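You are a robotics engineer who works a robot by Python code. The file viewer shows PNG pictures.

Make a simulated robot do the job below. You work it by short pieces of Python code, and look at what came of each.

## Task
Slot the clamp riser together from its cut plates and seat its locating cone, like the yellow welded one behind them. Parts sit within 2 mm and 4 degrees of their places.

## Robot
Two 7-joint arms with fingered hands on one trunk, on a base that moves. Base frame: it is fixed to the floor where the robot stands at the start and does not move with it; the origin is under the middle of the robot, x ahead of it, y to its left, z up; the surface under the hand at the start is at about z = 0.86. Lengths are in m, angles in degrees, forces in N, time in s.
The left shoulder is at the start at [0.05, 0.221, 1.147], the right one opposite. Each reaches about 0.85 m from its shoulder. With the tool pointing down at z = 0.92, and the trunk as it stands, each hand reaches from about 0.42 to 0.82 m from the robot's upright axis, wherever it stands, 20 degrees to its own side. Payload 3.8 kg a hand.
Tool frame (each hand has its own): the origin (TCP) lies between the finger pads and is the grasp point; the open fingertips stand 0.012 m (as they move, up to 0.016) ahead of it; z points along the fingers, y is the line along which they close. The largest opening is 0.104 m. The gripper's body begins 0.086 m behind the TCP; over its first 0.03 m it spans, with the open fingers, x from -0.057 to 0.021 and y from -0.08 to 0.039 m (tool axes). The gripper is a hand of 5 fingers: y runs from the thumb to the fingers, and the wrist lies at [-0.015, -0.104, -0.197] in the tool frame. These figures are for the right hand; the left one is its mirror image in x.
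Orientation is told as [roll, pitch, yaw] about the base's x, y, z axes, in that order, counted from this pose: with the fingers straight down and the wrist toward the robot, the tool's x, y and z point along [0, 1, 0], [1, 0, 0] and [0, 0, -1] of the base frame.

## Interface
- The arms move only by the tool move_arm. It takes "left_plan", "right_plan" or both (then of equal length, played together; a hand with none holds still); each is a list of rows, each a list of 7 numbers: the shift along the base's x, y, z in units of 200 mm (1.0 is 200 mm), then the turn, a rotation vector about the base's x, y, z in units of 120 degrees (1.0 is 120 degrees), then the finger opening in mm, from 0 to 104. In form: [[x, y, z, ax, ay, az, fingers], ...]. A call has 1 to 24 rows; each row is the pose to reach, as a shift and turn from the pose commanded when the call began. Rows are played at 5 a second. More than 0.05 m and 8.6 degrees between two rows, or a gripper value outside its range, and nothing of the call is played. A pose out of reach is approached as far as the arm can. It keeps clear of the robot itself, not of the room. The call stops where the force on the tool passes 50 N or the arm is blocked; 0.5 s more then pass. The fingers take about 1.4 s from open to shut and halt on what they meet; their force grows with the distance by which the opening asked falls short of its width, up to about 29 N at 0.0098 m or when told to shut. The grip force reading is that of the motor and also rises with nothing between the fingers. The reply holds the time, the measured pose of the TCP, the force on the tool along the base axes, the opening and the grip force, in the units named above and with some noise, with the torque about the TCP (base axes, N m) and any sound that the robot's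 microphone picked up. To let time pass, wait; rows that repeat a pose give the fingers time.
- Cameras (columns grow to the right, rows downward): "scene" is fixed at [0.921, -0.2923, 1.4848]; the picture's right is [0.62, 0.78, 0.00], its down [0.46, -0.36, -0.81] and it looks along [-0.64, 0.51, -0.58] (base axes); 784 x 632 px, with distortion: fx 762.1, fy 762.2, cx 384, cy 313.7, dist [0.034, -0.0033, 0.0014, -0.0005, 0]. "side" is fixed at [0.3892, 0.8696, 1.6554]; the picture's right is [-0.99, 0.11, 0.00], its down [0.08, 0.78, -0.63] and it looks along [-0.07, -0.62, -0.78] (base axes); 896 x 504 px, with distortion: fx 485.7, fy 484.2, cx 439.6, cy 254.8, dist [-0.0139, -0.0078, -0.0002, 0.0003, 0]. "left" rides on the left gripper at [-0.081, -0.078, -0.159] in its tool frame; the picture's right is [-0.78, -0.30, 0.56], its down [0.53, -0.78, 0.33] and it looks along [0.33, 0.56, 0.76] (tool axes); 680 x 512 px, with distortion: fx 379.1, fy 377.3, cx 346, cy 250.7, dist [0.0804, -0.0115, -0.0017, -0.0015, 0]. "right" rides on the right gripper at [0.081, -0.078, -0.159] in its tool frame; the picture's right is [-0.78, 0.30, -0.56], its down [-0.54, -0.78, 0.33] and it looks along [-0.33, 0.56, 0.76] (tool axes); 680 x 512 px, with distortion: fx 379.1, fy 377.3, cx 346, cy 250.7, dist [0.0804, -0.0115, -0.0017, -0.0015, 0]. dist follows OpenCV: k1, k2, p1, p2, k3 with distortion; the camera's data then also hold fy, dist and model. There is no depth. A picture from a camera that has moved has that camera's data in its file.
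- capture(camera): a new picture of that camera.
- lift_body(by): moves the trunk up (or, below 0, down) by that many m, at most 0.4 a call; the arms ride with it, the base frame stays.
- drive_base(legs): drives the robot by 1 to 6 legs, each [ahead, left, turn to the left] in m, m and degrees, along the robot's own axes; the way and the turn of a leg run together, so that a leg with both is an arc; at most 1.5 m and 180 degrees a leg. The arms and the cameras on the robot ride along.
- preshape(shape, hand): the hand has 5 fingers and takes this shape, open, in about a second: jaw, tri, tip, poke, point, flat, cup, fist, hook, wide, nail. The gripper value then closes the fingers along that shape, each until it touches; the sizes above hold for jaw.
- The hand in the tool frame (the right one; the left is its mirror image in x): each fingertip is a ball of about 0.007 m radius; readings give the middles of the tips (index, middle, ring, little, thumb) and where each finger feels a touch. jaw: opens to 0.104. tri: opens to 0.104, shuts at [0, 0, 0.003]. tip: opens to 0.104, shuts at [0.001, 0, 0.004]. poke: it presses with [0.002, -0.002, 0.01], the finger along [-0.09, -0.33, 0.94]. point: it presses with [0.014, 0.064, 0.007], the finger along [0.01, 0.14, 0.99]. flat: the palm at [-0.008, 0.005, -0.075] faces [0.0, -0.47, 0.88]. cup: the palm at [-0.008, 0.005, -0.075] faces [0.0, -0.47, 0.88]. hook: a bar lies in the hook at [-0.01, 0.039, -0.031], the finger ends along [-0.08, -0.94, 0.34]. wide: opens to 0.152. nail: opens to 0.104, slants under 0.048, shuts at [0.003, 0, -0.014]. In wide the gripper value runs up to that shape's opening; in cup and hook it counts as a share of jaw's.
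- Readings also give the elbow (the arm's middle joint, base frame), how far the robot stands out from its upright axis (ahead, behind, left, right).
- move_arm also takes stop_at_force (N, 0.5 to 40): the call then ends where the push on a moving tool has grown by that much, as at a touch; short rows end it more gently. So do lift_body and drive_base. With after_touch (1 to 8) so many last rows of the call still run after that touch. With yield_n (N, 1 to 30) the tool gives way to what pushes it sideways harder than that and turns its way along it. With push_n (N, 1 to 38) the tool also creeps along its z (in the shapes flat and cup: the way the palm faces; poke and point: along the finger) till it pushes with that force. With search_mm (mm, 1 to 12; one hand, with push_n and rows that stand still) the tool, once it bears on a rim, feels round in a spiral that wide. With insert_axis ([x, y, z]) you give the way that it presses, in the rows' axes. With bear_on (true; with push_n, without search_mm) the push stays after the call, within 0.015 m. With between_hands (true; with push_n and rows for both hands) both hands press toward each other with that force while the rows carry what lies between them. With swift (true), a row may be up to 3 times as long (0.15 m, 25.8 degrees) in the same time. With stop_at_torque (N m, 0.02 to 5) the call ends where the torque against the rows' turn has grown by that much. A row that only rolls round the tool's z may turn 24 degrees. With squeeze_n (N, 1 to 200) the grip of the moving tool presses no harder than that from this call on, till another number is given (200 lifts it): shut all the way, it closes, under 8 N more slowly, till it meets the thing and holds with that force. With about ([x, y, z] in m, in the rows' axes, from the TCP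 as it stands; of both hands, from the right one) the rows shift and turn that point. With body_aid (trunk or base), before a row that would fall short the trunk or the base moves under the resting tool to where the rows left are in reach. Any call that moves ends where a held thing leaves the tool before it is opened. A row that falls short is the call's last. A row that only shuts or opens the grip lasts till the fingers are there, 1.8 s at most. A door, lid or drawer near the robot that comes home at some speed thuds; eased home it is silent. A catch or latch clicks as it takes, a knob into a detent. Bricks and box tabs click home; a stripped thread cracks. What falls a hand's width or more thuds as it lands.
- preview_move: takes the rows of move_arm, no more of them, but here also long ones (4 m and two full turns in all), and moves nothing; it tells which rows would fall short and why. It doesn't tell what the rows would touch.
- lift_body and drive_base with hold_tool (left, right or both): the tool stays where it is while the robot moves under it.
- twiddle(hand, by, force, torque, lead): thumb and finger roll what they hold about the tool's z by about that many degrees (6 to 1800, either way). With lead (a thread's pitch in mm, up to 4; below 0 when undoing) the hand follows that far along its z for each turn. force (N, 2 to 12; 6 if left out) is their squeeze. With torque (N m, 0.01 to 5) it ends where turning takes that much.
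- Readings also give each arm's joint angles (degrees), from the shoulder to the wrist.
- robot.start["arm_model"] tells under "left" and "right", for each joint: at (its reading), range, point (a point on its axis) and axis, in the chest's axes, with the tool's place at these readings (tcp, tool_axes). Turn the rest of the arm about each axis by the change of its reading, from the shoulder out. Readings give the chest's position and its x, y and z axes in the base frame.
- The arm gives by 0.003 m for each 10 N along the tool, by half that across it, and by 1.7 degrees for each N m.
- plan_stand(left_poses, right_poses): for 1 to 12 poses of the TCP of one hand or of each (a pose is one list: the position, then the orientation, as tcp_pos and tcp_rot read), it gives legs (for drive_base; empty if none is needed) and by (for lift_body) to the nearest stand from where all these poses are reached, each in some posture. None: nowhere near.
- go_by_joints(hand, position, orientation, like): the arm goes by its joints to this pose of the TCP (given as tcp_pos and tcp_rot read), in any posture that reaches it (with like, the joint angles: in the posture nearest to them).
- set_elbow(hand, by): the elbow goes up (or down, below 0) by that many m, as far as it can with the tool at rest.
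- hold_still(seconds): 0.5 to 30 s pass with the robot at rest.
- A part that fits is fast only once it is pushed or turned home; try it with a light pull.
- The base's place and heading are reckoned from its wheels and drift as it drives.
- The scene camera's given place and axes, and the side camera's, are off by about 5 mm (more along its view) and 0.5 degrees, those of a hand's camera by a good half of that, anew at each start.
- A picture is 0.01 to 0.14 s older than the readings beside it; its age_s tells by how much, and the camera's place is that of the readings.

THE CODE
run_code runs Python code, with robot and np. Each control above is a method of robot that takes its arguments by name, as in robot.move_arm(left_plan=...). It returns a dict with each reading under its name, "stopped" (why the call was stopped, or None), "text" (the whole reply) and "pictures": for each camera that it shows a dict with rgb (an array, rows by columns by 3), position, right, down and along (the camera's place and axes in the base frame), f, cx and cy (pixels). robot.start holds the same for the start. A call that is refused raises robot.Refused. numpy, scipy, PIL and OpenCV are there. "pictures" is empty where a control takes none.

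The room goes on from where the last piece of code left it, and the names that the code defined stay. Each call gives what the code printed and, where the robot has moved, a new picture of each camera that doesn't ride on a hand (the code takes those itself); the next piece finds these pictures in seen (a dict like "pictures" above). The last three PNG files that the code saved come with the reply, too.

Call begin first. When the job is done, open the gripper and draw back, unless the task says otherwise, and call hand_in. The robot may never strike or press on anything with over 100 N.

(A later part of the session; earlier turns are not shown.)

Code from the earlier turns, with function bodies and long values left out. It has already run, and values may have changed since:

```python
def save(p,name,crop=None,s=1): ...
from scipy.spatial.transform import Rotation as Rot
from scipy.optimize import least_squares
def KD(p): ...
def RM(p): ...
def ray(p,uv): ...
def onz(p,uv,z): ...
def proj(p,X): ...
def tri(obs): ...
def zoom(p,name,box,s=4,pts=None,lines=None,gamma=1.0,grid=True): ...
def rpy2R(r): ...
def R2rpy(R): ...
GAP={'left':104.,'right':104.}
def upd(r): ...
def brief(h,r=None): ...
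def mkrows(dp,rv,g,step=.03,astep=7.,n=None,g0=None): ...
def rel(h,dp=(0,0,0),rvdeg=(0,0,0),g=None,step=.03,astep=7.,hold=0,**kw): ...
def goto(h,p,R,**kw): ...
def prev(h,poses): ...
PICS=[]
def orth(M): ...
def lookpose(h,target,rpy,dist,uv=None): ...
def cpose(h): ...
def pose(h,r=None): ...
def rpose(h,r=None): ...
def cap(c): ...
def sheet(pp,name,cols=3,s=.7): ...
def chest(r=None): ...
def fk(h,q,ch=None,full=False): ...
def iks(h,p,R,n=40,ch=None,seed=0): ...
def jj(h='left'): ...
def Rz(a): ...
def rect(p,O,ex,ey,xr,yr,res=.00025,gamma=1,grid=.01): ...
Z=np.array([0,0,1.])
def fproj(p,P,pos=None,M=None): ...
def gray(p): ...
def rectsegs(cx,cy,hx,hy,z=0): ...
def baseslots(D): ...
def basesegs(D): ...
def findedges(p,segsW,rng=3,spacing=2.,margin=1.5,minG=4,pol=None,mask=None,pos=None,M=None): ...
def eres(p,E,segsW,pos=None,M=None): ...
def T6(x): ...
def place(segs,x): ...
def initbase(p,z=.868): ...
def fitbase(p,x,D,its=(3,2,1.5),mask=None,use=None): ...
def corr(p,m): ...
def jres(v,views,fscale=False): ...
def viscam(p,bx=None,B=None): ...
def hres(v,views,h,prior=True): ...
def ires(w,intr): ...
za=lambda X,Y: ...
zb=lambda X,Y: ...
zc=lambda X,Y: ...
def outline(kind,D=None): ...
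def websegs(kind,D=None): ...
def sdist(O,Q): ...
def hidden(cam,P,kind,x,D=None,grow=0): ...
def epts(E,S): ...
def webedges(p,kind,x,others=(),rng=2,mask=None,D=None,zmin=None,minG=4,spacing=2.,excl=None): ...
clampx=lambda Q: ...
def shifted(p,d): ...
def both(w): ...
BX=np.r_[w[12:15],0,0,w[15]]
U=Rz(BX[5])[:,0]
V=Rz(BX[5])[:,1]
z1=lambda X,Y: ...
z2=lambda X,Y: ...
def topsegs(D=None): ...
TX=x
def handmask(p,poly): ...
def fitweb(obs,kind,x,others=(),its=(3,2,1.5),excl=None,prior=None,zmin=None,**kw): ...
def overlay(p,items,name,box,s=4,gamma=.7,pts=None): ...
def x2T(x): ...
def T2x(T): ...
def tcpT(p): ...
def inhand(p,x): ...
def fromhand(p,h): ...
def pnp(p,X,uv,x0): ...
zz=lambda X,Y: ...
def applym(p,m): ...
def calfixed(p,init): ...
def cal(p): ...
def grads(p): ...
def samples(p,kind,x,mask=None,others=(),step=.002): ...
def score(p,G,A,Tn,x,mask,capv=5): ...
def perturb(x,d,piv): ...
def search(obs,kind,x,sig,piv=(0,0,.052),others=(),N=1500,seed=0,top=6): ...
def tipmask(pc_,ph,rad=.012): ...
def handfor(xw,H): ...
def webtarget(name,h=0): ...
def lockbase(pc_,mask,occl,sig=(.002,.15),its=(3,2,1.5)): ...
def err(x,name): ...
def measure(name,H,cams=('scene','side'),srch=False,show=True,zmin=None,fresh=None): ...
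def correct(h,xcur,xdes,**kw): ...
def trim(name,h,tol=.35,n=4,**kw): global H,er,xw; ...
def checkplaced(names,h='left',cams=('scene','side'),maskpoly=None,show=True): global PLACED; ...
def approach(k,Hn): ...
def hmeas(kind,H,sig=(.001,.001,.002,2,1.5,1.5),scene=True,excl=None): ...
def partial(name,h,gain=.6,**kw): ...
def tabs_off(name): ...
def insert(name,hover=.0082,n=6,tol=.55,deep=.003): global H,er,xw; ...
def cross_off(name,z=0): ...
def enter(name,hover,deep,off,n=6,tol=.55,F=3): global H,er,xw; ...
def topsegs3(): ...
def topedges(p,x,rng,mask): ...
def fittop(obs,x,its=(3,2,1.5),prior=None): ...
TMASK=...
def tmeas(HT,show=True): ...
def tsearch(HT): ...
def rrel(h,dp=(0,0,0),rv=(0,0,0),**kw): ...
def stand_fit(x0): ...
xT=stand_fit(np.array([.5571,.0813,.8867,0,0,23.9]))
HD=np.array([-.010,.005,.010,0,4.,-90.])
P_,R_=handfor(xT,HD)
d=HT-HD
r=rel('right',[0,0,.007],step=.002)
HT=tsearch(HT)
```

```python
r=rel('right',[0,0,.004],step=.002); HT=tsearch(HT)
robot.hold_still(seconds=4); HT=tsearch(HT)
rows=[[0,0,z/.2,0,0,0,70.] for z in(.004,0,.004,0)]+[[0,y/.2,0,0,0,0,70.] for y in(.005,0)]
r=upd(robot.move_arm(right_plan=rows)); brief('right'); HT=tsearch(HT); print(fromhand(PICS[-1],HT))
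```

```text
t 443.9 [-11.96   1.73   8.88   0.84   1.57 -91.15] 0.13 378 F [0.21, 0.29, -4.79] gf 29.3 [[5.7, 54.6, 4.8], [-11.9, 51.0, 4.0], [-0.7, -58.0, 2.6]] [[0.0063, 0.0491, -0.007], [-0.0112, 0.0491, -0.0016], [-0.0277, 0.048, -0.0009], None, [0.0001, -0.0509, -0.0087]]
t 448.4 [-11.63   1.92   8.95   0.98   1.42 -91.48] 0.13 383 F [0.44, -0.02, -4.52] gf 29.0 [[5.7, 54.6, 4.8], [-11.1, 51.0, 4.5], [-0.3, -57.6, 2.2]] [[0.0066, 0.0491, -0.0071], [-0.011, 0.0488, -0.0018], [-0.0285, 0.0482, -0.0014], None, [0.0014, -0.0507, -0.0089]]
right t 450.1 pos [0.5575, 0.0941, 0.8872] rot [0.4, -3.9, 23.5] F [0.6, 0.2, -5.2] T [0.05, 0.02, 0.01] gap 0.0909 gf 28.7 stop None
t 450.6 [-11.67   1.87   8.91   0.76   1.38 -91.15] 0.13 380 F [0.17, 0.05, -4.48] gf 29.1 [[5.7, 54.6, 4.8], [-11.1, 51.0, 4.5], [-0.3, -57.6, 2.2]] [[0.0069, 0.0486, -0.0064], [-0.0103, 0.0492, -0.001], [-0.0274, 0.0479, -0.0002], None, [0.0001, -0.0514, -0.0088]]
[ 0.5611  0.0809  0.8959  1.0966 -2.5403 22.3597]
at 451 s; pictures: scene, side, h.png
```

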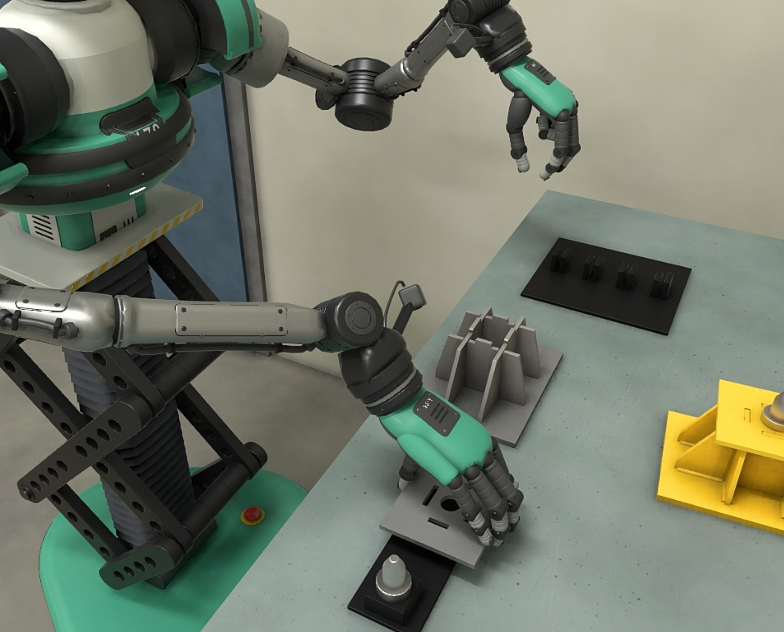

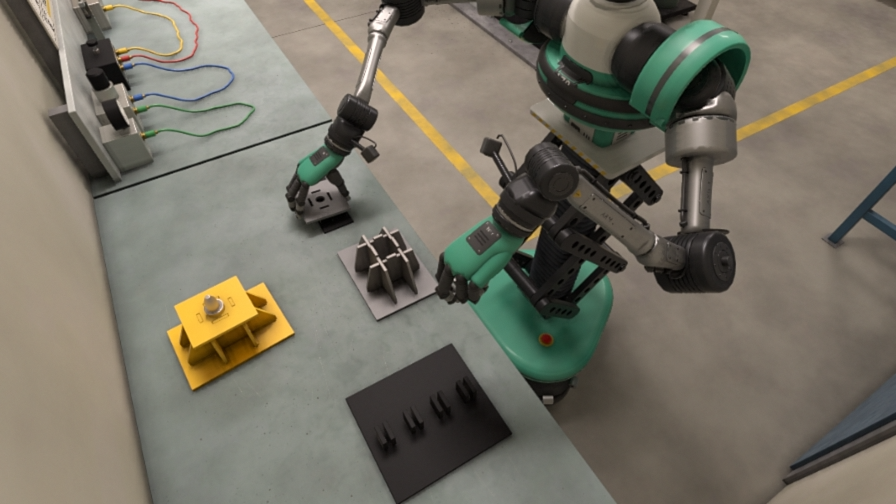

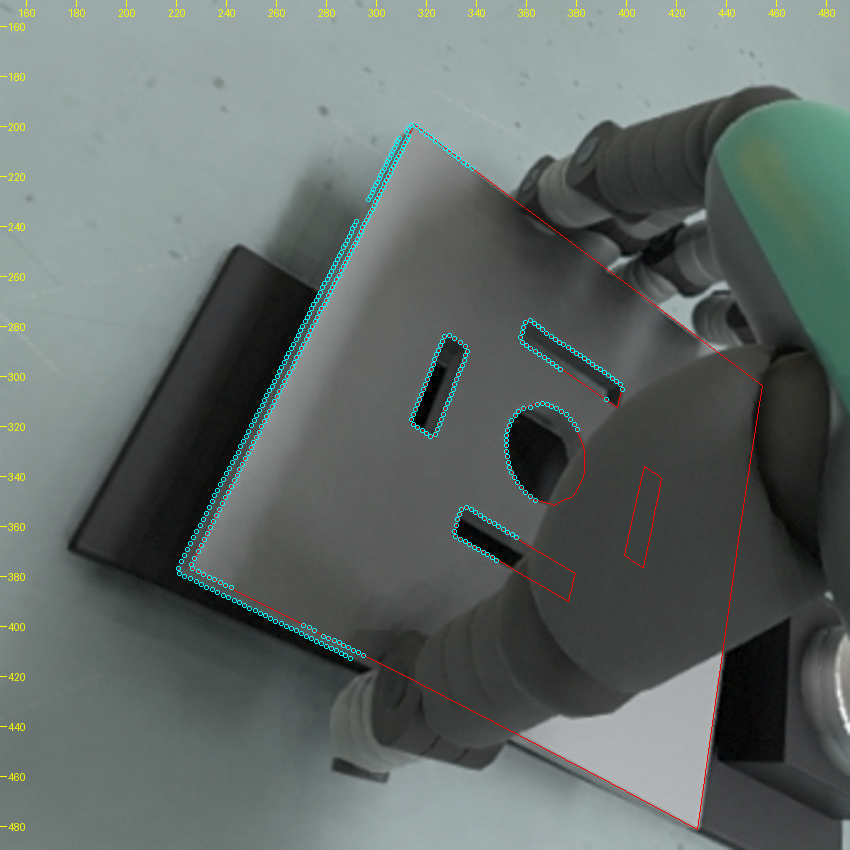

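```python
r=goto('left',[.26,.53,1.08],[0,0,24]); jj()
def toptarget(h=0): return np.r_[BX[:3]+Z*(.076+h),0,0,BX[5]]
def smooth(h,P,R,n):
    p0,R0_=pose(h); dp=np.array(P)-p0; rv=Rot.from_matrix(R@R0_.T).as_rotvec(degrees=True)
    rows=[list(dp*s/.2)+list(rv*s/120)+[GAP[h]] for s in (1-np.cos(np.pi*np.arange(1,n+1)/n))/2]
    r=upd(robot.move_arm(**{h+'_plan':rows})); brief(h); return r
xT=fromhand(PICS[-1],HT); xu=np.r_[xT[:2],.982,0,-1,BX[5]]
prev('right',[handfor(xu,HT),handfor(toptarget(.036),HT),handfor(toptarget(0),HT)])
r=smooth('right',*handfor(xu,HT),10)
HT=tsearch(HT)
if not r['stopped'] and HT[2]>.007:
    r=smooth('right',*handfor(toptarget(.036),HT),20); jj('right')
    HT=tsearch(HT)
save(PICS[-1],'a.png')
```

```text
[41.6, 52.3, -5.8, 107.3, 52.7, -95.5, 16.8] [-0.097, 0.4644, 1.0724] [-0.0643, -0.0162, 1.2042] None
every row is in reach
right fingertips at the last pose, as now bent (base frame): [[0.465, 0.312, 0.934], [0.469, 0.295, 0.934], [0.478, 0.282, 0.938], [0.481, 0.266, 0.954], [0.366, 0.258, 0.934]]
right t 454.8 pos [0.5582, 0.0952, 0.9685] rot [-1.2, -2.4, 25.6] F [0.5, 0.3, -0.1] T [0.02, -0.03, -0.01] gap 0.0537 gf 0.1 stop stopped in row 10 (right hand): the held thing left the tool; the commanded pose is now the measured one
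t 455.6 [-11.18   3.83   2.77   0.46   1.45 -91.65] 0.17 37 F [-0.33, 0.02, 0.14] gf 0.0 [[6.3, 41.7, 4.6], [-11.7, 41.7, 3.3], [0.2, -42.9, 2.6]] None
at 456 s; pictures: scene, side, h.png, a.png
```

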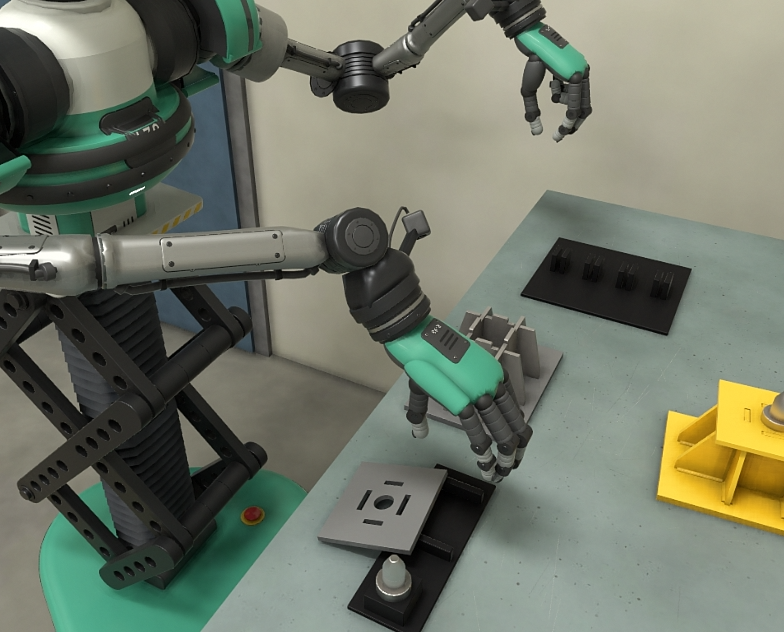

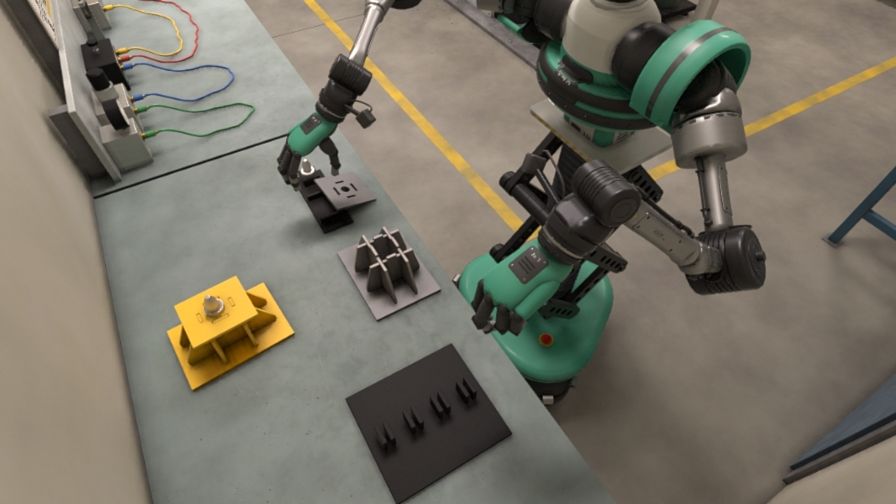

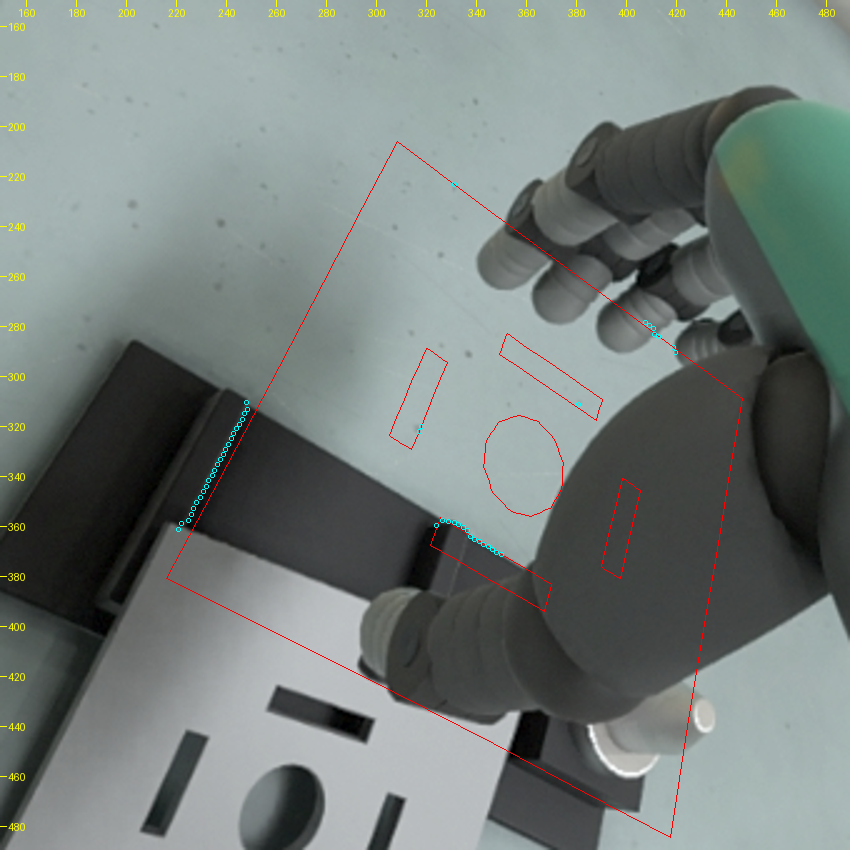

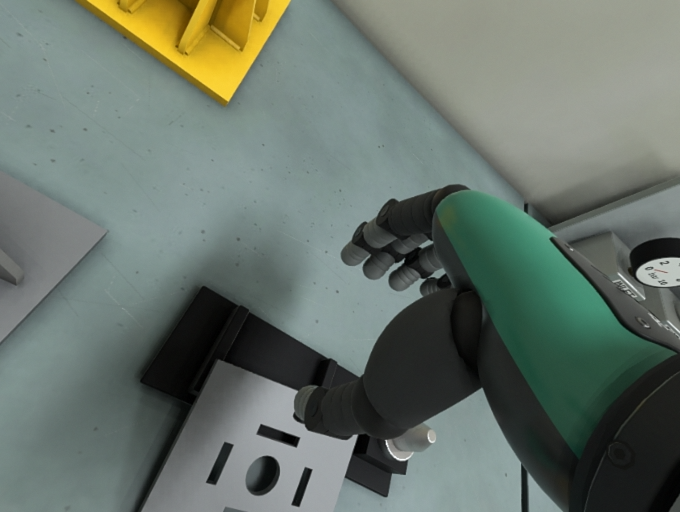

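```python
print(r['text'][:200]); print([ (k,v) for k,v in r.items() if 'sound' in k or 'hear' in k])
r=upd(robot.preshape(shape='tri',hand='right')); r=rel('right',g=44,hold=2)
print(np.round(np.array(r['right_fingertips'])*1e3,1).tolist())
P_,R_=lookpose('right',[.51,.055,.88],[0,-12,24],.29,(230,270)); print(P_)
prev('right',[(P_,R_)])
r=goto('right',P_,R_); jj('right')
p=cap('right'); pc=cal(p); save(p,'a.png')
ps_=cal(cap('scene')); pd_=cal(cap('side'))
zoom(ps_,'b.png',(290,430,520,632),4,gamma=.7); zoom(pd_,'c.png',(280,140,420,250),6,gamma=.7)
```

```text
t: 454.8
left_tcp_pos: [0.2604, 0.5262, 1.0797]
left_tcp_rot: [-0.1, 0.1, 24.0]
left_ft_force: [0.6, 0.0, 0.8]
left_ft_torque: [-0.06, 0.01, 0.02]
left_finger_gap: 0.019
left_gripper_force: 0.0
left_s
[]
[[9.0, 29.1, 3.3], [-8.9, 28.9, 4.1], [-25.7, -6.5, -54.8], [-35.9, -8.7, -62.6], [-0.9, -29.6, 3.0]]
[ 0.474  -0.0126  0.9734]
every row is in reach
right fingertips at the last pose, as now bent (base frame): [[0.496, 0.008, 0.975], [0.504, -0.009, 0.975], [0.467, -0.043, 1.025], [0.469, -0.054, 1.031], [0.447, -0.024, 0.963]]
[94.4, 73.6, -100.4, 130.7, -144.9, 60.6, -105.5] [0.2783, -0.4009, 1.1951] [-0.0665, -0.0163, 1.2047] None
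at 461 s; pictures: scene, side, a.png, b.png, c.png
```

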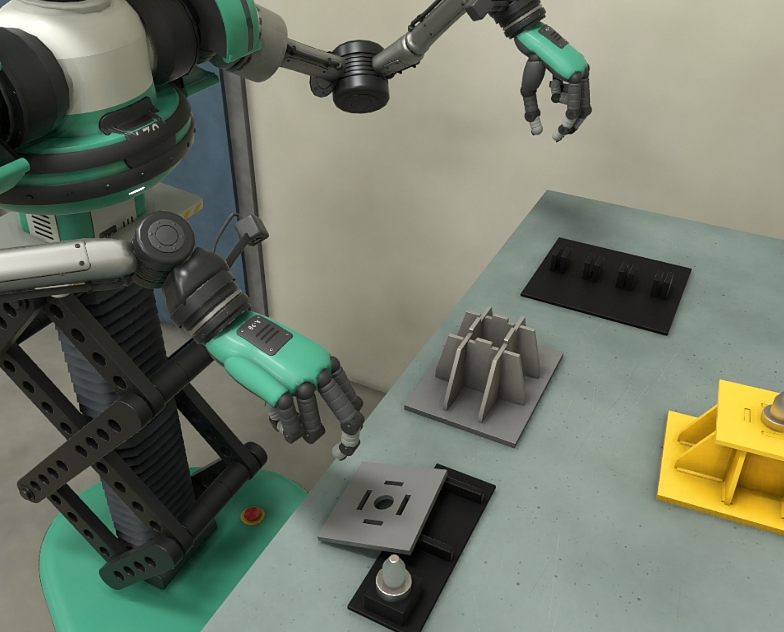

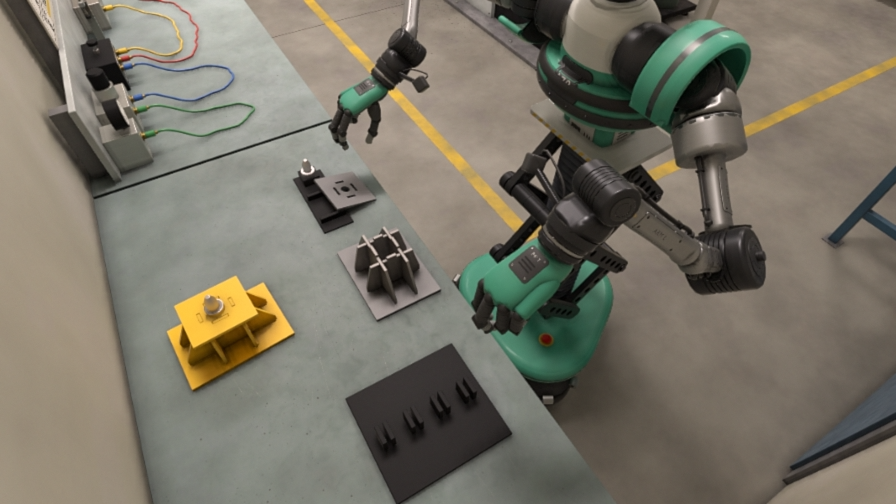

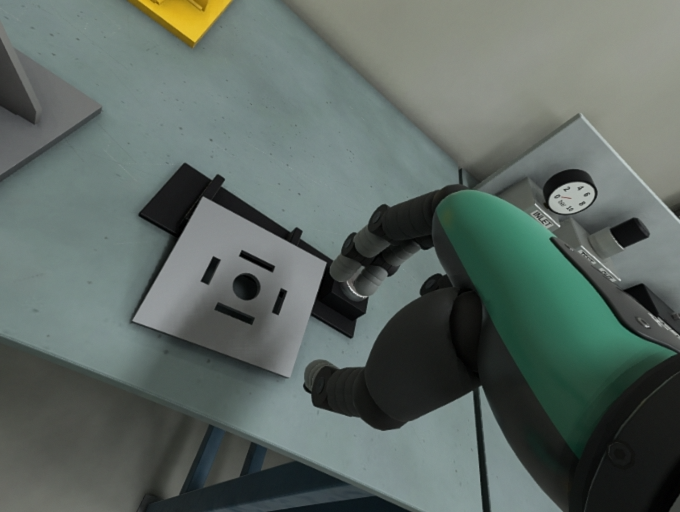

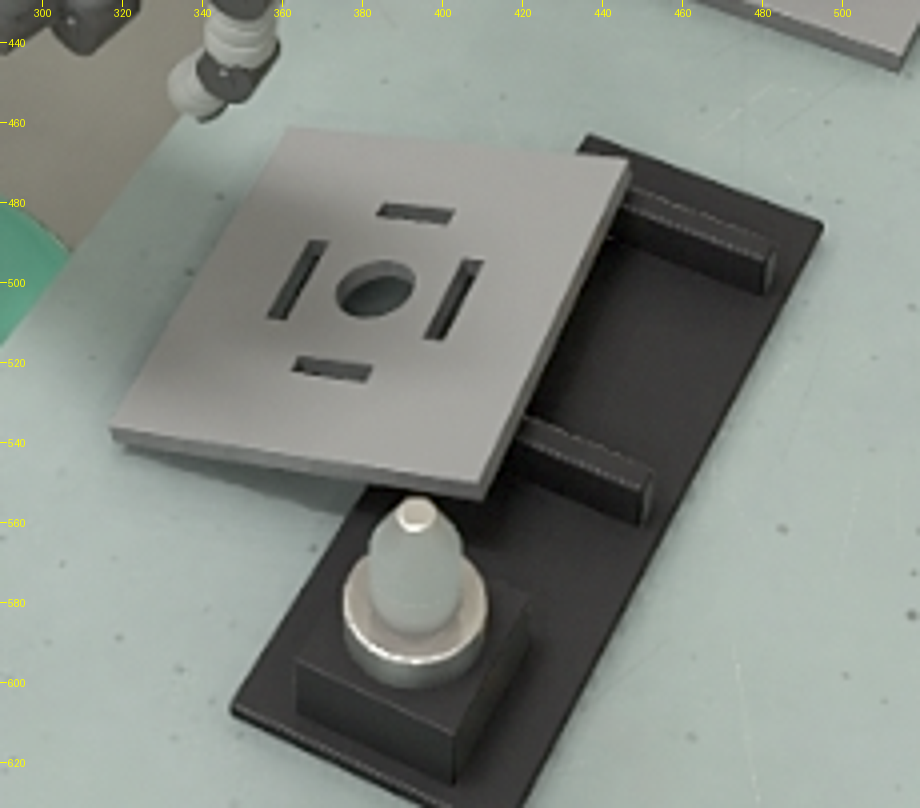

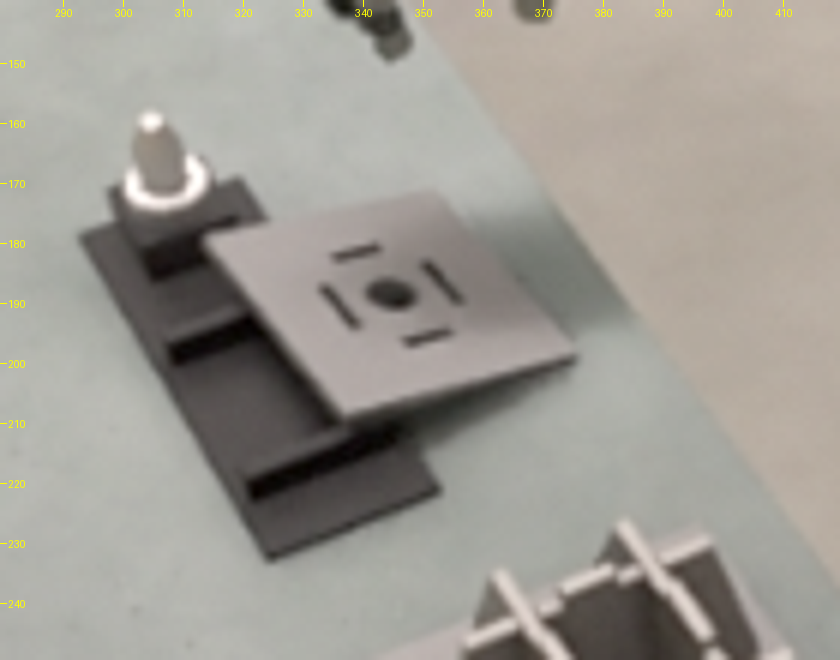

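```python
zs=lambda X,Y:(290+X/4-.5,430+Y/4-.5)
Xc=np.array([[-.05,-.056,0],[.05,-.056,0],[.05,.056,0],[-.05,.056,0]])
uvR=np.array([(290,376),(326,262),(203,197),(132,320)]); uvS=np.array([zs(111,429),zs(480,481),zs(628,157),zs(288,127)])
x=least_squares(lambda x:np.r_[(fproj(pc,place(Xc,x))-uvR).ravel(),(fproj(ps_,place(Xc,x))-uvS).ravel()],[.51,.04,.88,0,-14,24],x_scale=[.001]*3+[.5]*3).x
print(x)
xR,EE,e=fittop([(pc,None)],x); print('right',xR,e)
xS,EE2,e=fittop([(ps_,None),(pd_,None)],x,its=(2,1.5)); print('fixed',xS,e)
xT=xR; UVZ=np.c_[U,V,Z]
print('corners under',(place(Xc-[0,0,.006],xT)-TX[:3]*[1,1,0])@UVZ*1e3)
print('centre',(xT[:3]-TX[:3]*[1,1,0])@UVZ*1e3)
for nm,uv,z in[('rail+ end top',[zs(765,262),zs(775,248)],.881),('rail- end top',[zs(642,489),zs(653,471)],.881),('stand corners',[zs(587,135),zs(824,225),zs(232,708)],.8655),('table edge',[zs(0,355),zs(185,122)],.8615)]:
    print(nm,((onz(ps_,uv,z)-TX[:3]*[1,1,0])@UVZ*1e3).round(1).tolist())
print('cone tip',(tri([(ps_,zs(416,512)),(pd_,(280+151/6-.5,140+121/6-.5))])[0]-TX[:3]*[1,1,0])@UVZ*1e3)
overlay(pc,[('T',xT)],'a.png',(110,150,380,400),4)
```

```text
[  0.5087   0.0389   0.8803  -1.2588 -14.8608  30.09  ]
right [  0.5085   0.0387   0.8799  -1.3466 -14.4886  29.7023] 0.09414369075844137
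fixed [  0.5087   0.039    0.8809  -1.4798 -14.9583  29.9952] 0.12614500856195635
corners under [[ -97.1246  -78.6871  862.8983]
 [  -0.7382  -69.5376  887.917 ]
 [ -10.6637   41.9926  885.3686]
 [-107.0502   32.8431  860.3499]]
centre [-55.4015 -18.3487 879.941 ]
rail+ end top [[29.3, 36.6, 881.0], [29.9, 42.2, 881.0]]
rail- end top [[29.2, -42.4, 881.0], [29.4, -36.5, 881.0]]
stand corners [[-34.7, 69.3, 865.5], [34.5, 69.4, 865.5], [-33.6, -129.4, 865.5]]
table edge [[-137.7, -67.2, 861.5], [-137.1, 24.8, 861.5]]
cone tip [  -0.5995 -104.7156  926.9161]
at 461 s; pictures: a.png
```

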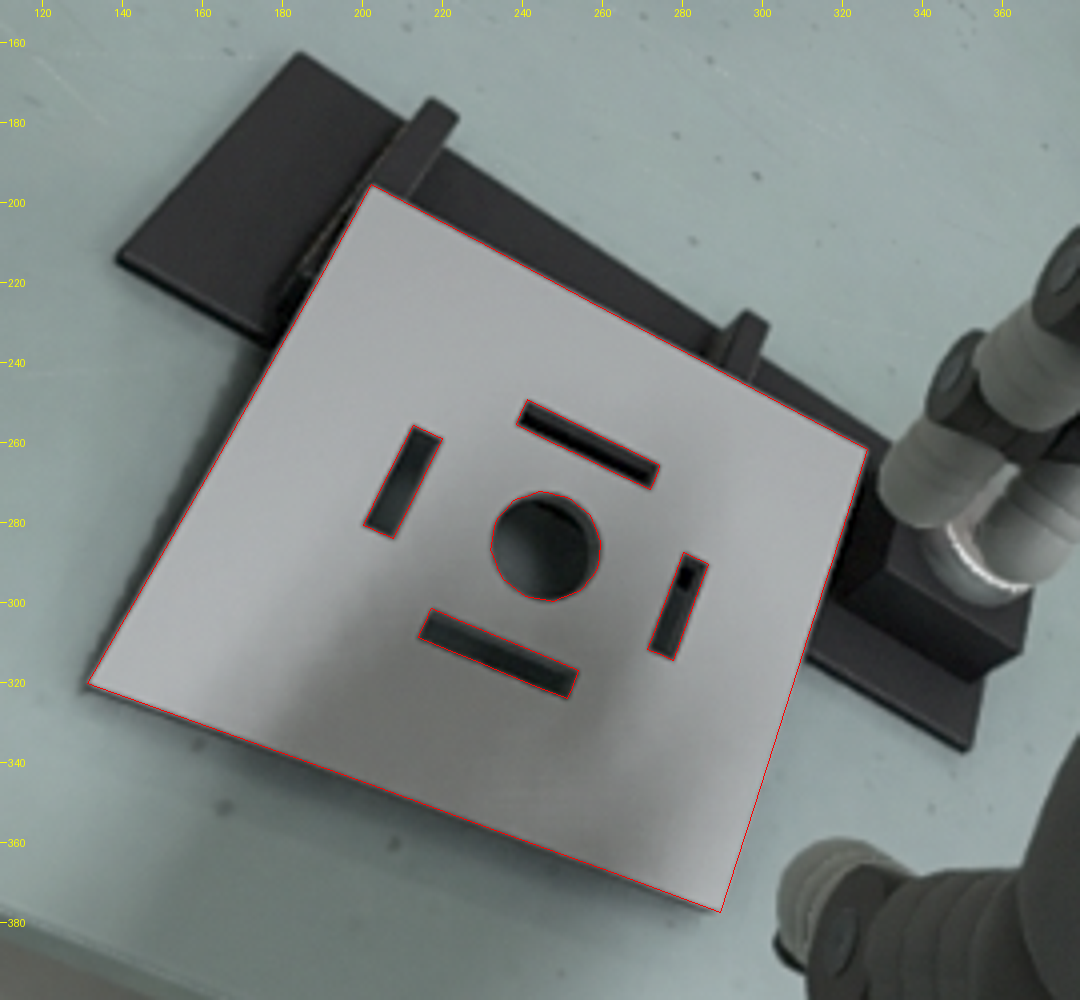

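```python
r=rel('right',g=47,hold=3); tips=np.array(r['right_fingertips']); print(np.round(tips*1e3,1).tolist())
def holeH(th,tilt=9.5,xt=.0022,zt=-.011):
    Rp=Rot.from_euler('xyz',[0,tilt,-90],degrees=True).as_matrix(); c=np.array([th[0],-th[1],-th[2]])
    return np.r_[c-Rp@np.array([xt,0,zt]),0,tilt,-90]
HD=holeH([0,-.0308,.003]); print(HD)
P_,R_=handfor(xT,HD); AX=R_@np.array([0,np.sin(np.radians(4)),np.cos(np.radians(4))])
prev('right',[(P_-AX*.07,R_),(P_,R_),(P_+Z*.02,R_),handfor(toptarget(.036),HD),handfor(toptarget(0),HD)])
r=goto('right',P_-AX*.07,R_); jj('right')
r=goto('right',P_-AX*.026,R_,step=.01,stop_at_force=4); brief('right')
p=cap('right'); pc=cal(p); t,R=p['tcp']; ps_=cal(cap('scene')); pd_=cal(cap('side'))
tw=t+p['tips']@R.T; print('tips in plate frame',((tw-xT[:3])@T6(xT)[1]*1e3).round(1)[[0,1,4]])
overlay(pc,[('T',xT)],'a.png',(170,200,490,500),3.3,pts=fproj(pc,tw))
overlay(ps_,[('T',xT)],'b.png',(290,400,480,590),5,pts=fproj(ps_,tw)); overlay(pd_,[('T',xT)],'c.png',(300,130,400,220),8,pts=fproj(pd_,tw))
```

```text
[[8.6, 30.6, 3.7], [-8.8, 29.0, 4.1], [-25.7, -6.5, -54.8], [-35.9, -8.7, -62.6], [-0.2, -32.3, 3.0]]
[ -0.       0.0312   0.0082   0.       9.5    -90.    ]
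right hand would fall short: row 1, 2, 3, 4 (row 1: joint 5 at its end (1 is at the shoulder); short by 0.009 m and 2.0 degrees; another posture of the arm reaches the last pose; with body_aid the robot looks for a place from which the rows are in reach)
right fingertips at the last pose, as now bent (base frame): [[0.477, 0.306, 0.944], [0.484, 0.29, 0.944], [0.448, 0.256, 0.996], [0.451, 0.245, 1.002], [0.424, 0.273, 0.934]]
[72.3, 66.8, -84.8, 124.1, -163.7, 55.6, -103.6] [0.2899, -0.3798, 1.1504] [-0.0676, -0.0171, 1.2056] None
right t 463.8 pos [0.5057, 0.0346, 0.9442] rot [-0.8, -21.8, 29.0] F [0.0, -0.1, 0.5] T [0.01, -0.04, 0.02] gap 0.0466 gf 0.0 stop None
tips in plate frame [[ 42.3   4.2  64.1]
 [ 40.5 -13.2  63.4]
 [-20.3  -3.7  56.8]]
at 464 s; pictures: scene, side, a.png, b.png, c.png
```

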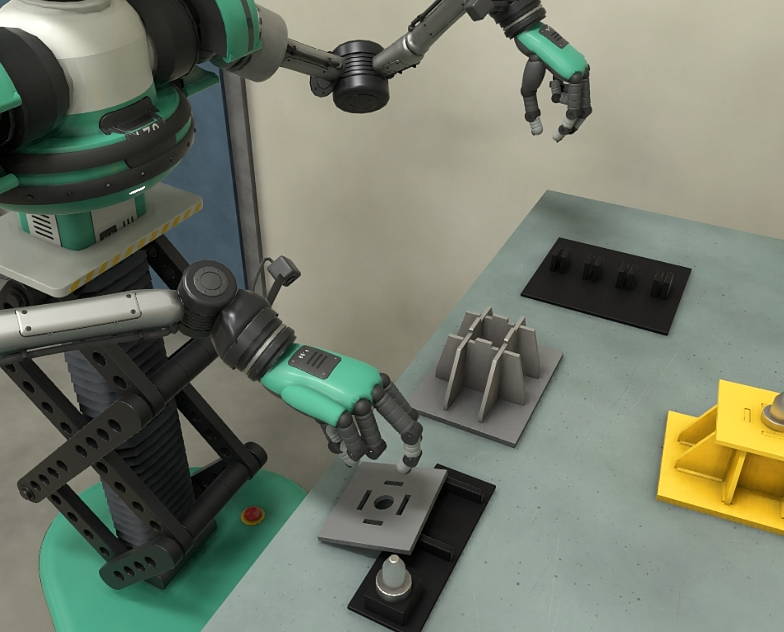

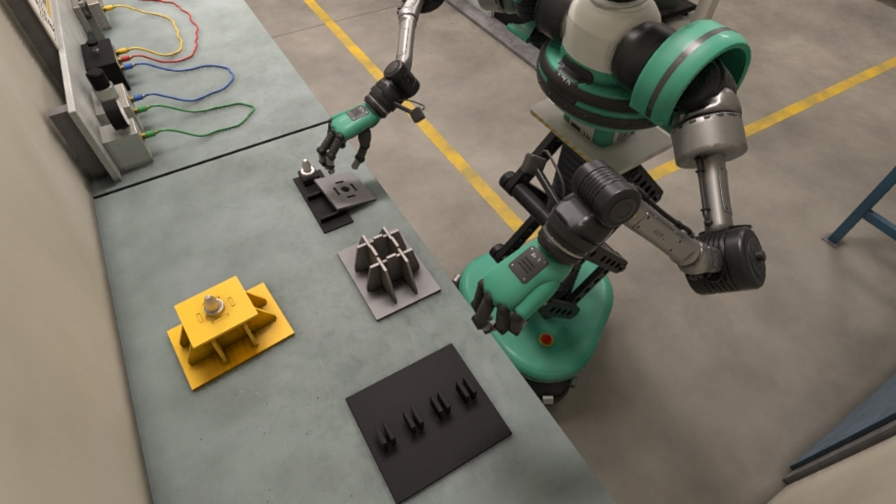

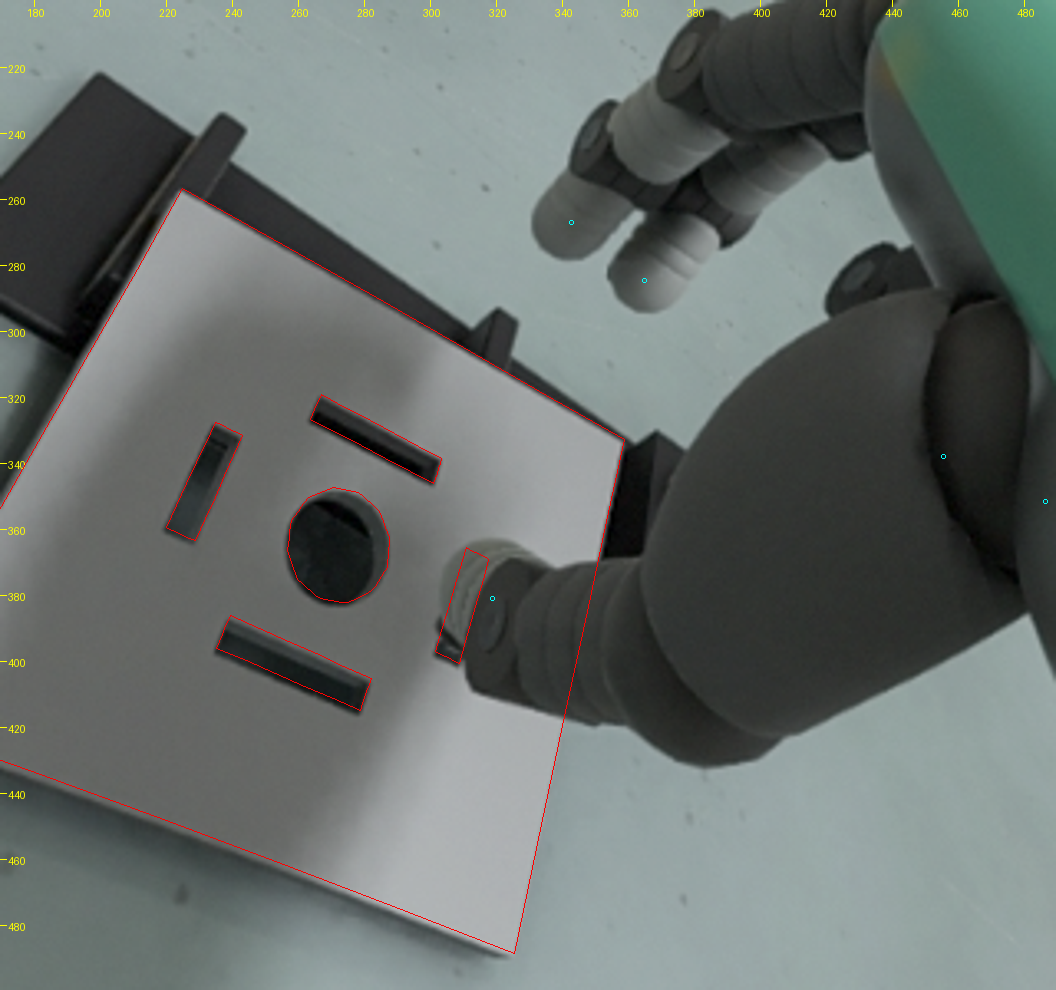

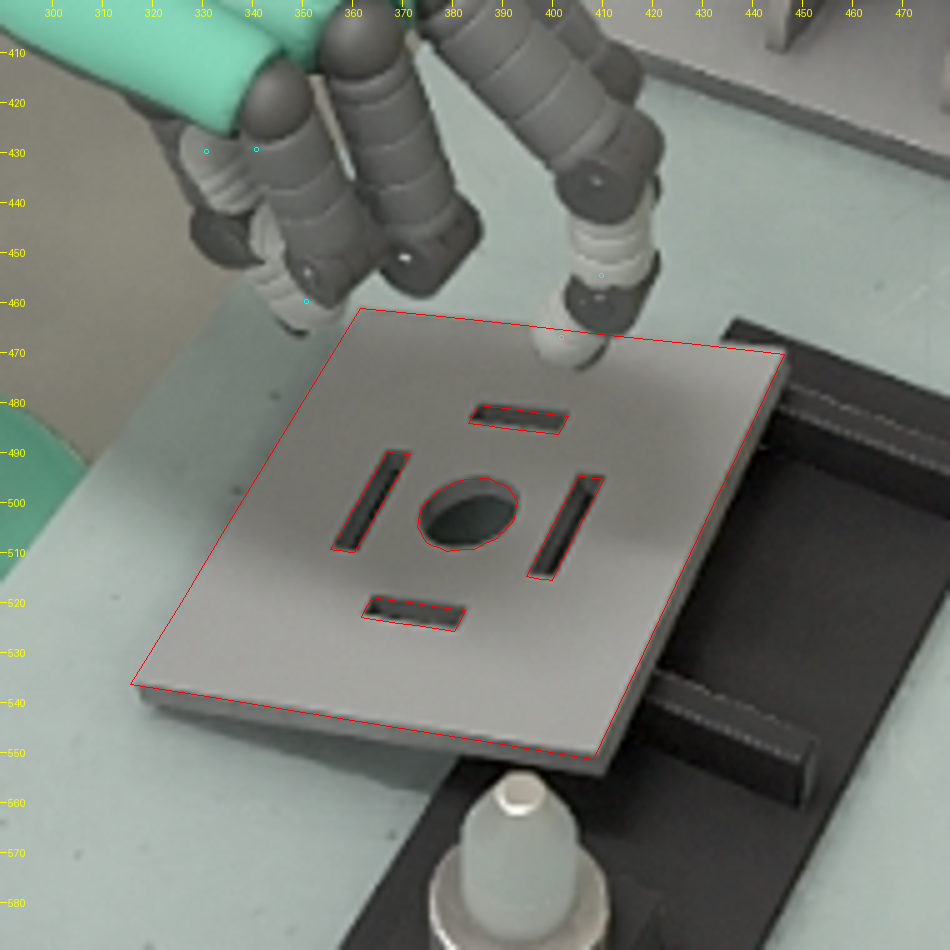

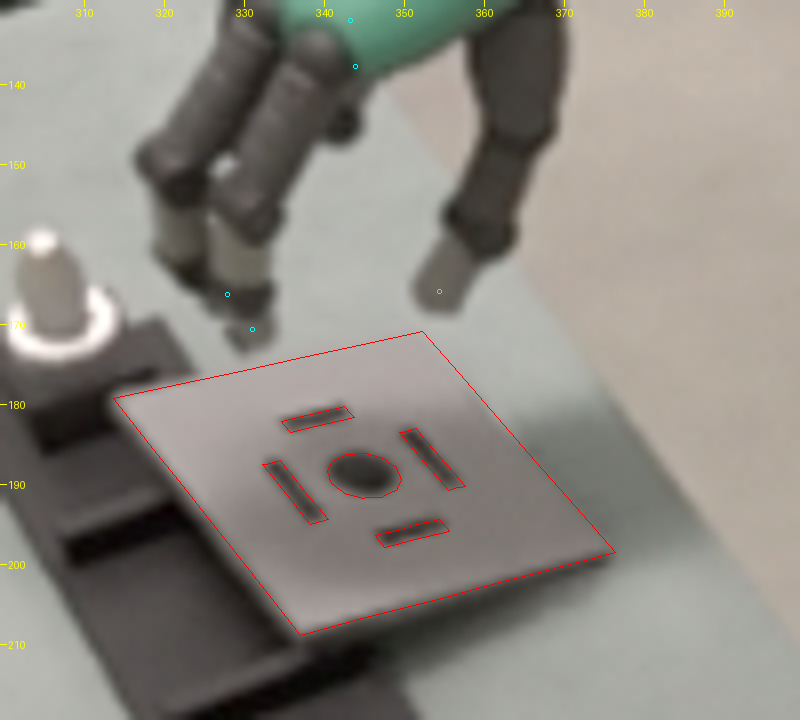

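```python
import inspect
ps=cap('scene'); pd=cap('side'); pr=cap('right')
save(ps['rgb'],'a.png') if False else None
from PIL import Image
Image.fromarray(ps['rgb']).save('a.png'); Image.fromarray(pd['rgb']).save('b.png'); Image.fromarray(pr['rgb']).save('c.png')
print(robot.start['arm_model']['right'])
```

```text
{'at': [112.03, 16.63, -68.8, 106.22, -108.26, 108.9, -97.64], 'range': [[-66.0, 170.0], [-23.0, 147.0], [-147.0, 147.0], [2.0, 144.0], [-164.0, 164.0], [-115.0, 115.0], [-172.0, 172.0]], 'point': [[0.0397, -0.1522, 0.0002], [0.0397, -0.2213, 0.0002], [0.1175, -0.2463, 0.0317], [0.3024, -0.2784, 0.1181], [0.3138, -0.1808, 0.1652], [0.2823, 0.0284, 0.2361], [0.3213, 0.0284, 0.1973]], 'axis': [[0.0, -1.0, -0.0001], [0.3752, 0.0001, -0.9269], [0.8882, -0.2863, 0.3595], [-0.4458, -0.3466, 0.8253], [-0.1409, 0.9377, 0.3177], [-0.6998, 0.1327, -0.7019], [0.7082, 0.0002, -0.706]], 'slides': [False, False, False, False, False, False, False], 'tcp': [0.4135, 0.0434, 0.0555], 'tool_axes': [[-0.0003, 1.0, -0.0001], [0.9901, 0.0003, 0.1407], [0.1407, 0.0, -0.9901]]}
at 465 s; pictures: scene, side, a.png, b.png, c.png
```

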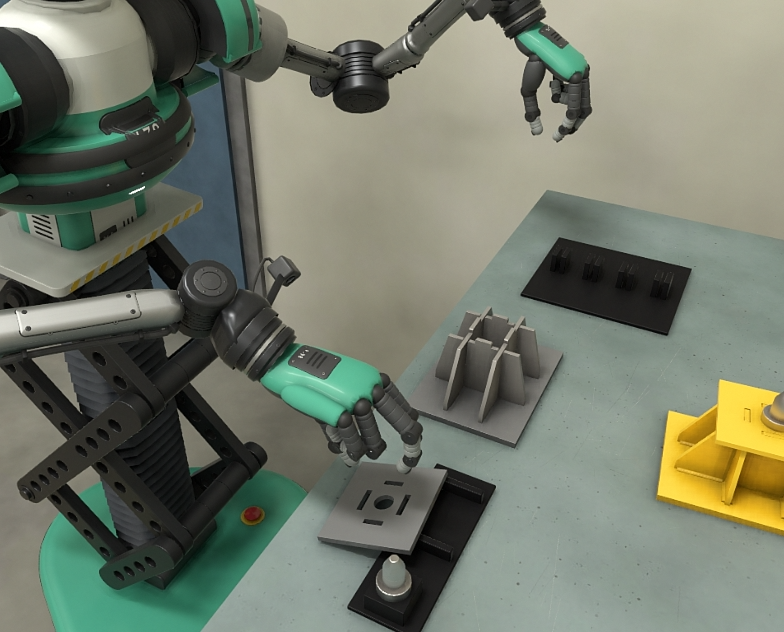

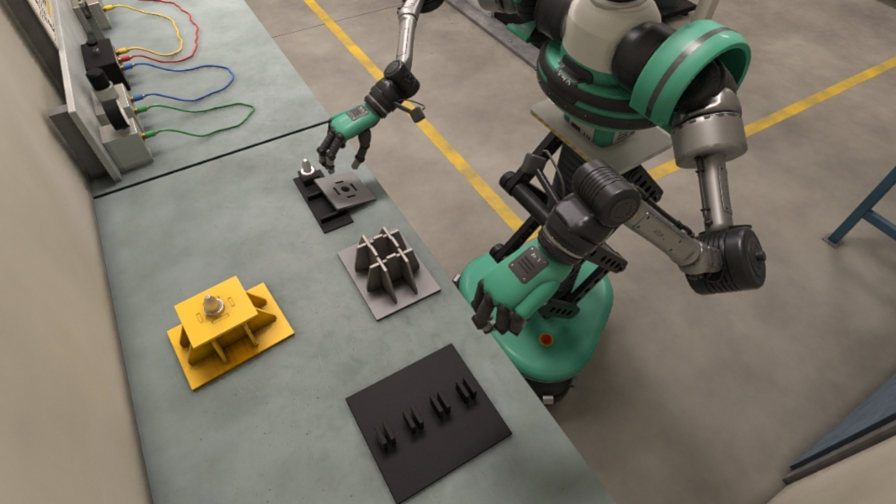

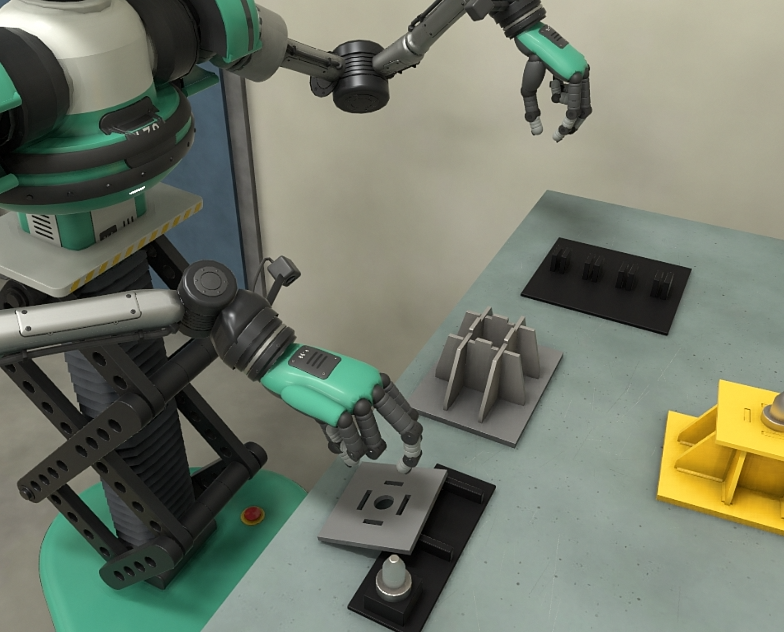

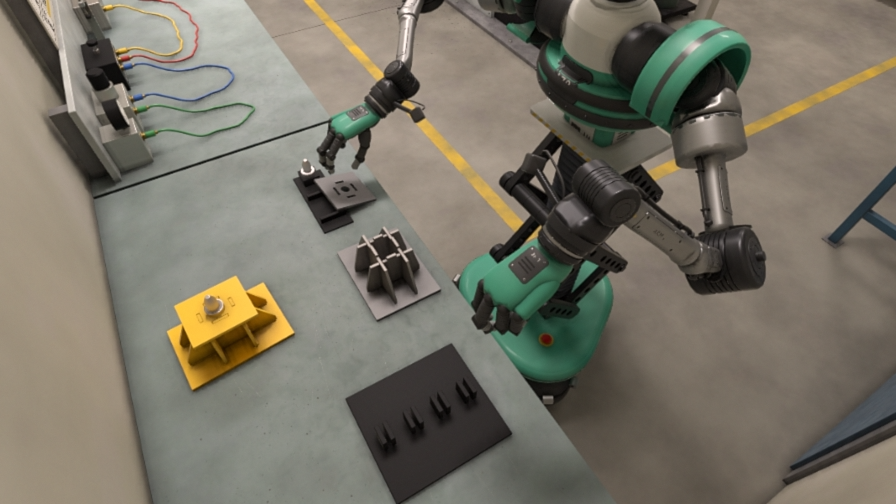

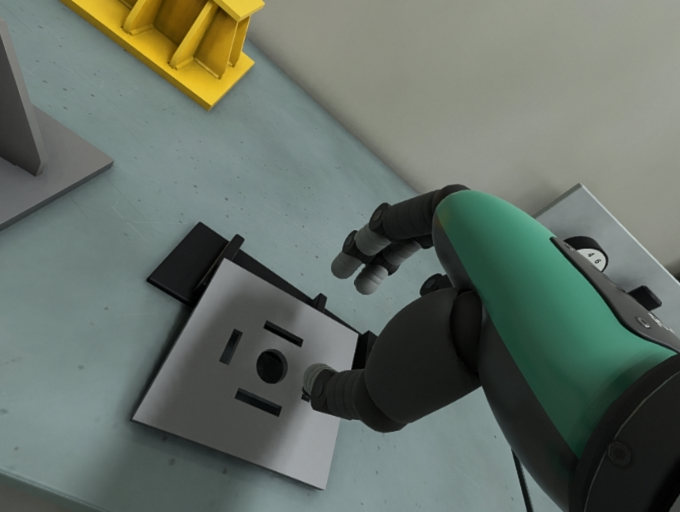

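```python
r=upd(robot.set_elbow(hand='right',by=0.08)); brief('right'); print(r['right_joint angles'],r['right_elbow'],r['stopped'])
P_,R_=handfor(xT,HD); print(P_,AX, HD)
prev('right',[(P_-AX*.03,R_),(P_,R_)]);
```

```text
right t 465.8 pos [0.5079, 0.0345, 0.945] rot [-0.7, -21.8, 29.0] F [-0.7, 0.4, -0.2] T [-0.01, -0.01, 0.01] gap 0.0466 gf 0.0 stop None
[83.5, 65.5, -97.5, 122.5, -164.3, 53.9, -98.3] [0.2978, -0.3729, 1.1702] None
[0.5362 0.0544 0.8851] [ 0.4189  0.2127 -0.8828] [ -0.       0.0312   0.0082   0.       9.5    -90.    ]
right hand would fall short: row 1, 2 (row 1: joint 5 at its end (1 is at the shoulder); short by 0.03 m and 3.0 degrees; another posture of the arm reaches the last pose; with body_aid the robot looks for a place from which the rows are in reach)
right fingertips at the last pose, as now bent (base frame): [[0.556, 0.077, 0.895], [0.565, 0.061, 0.895], [0.522, 0.019, 0.934], [0.524, 0.008, 0.941], [0.511, 0.04, 0.871]]
at 466 s; pictures: scene, side
```

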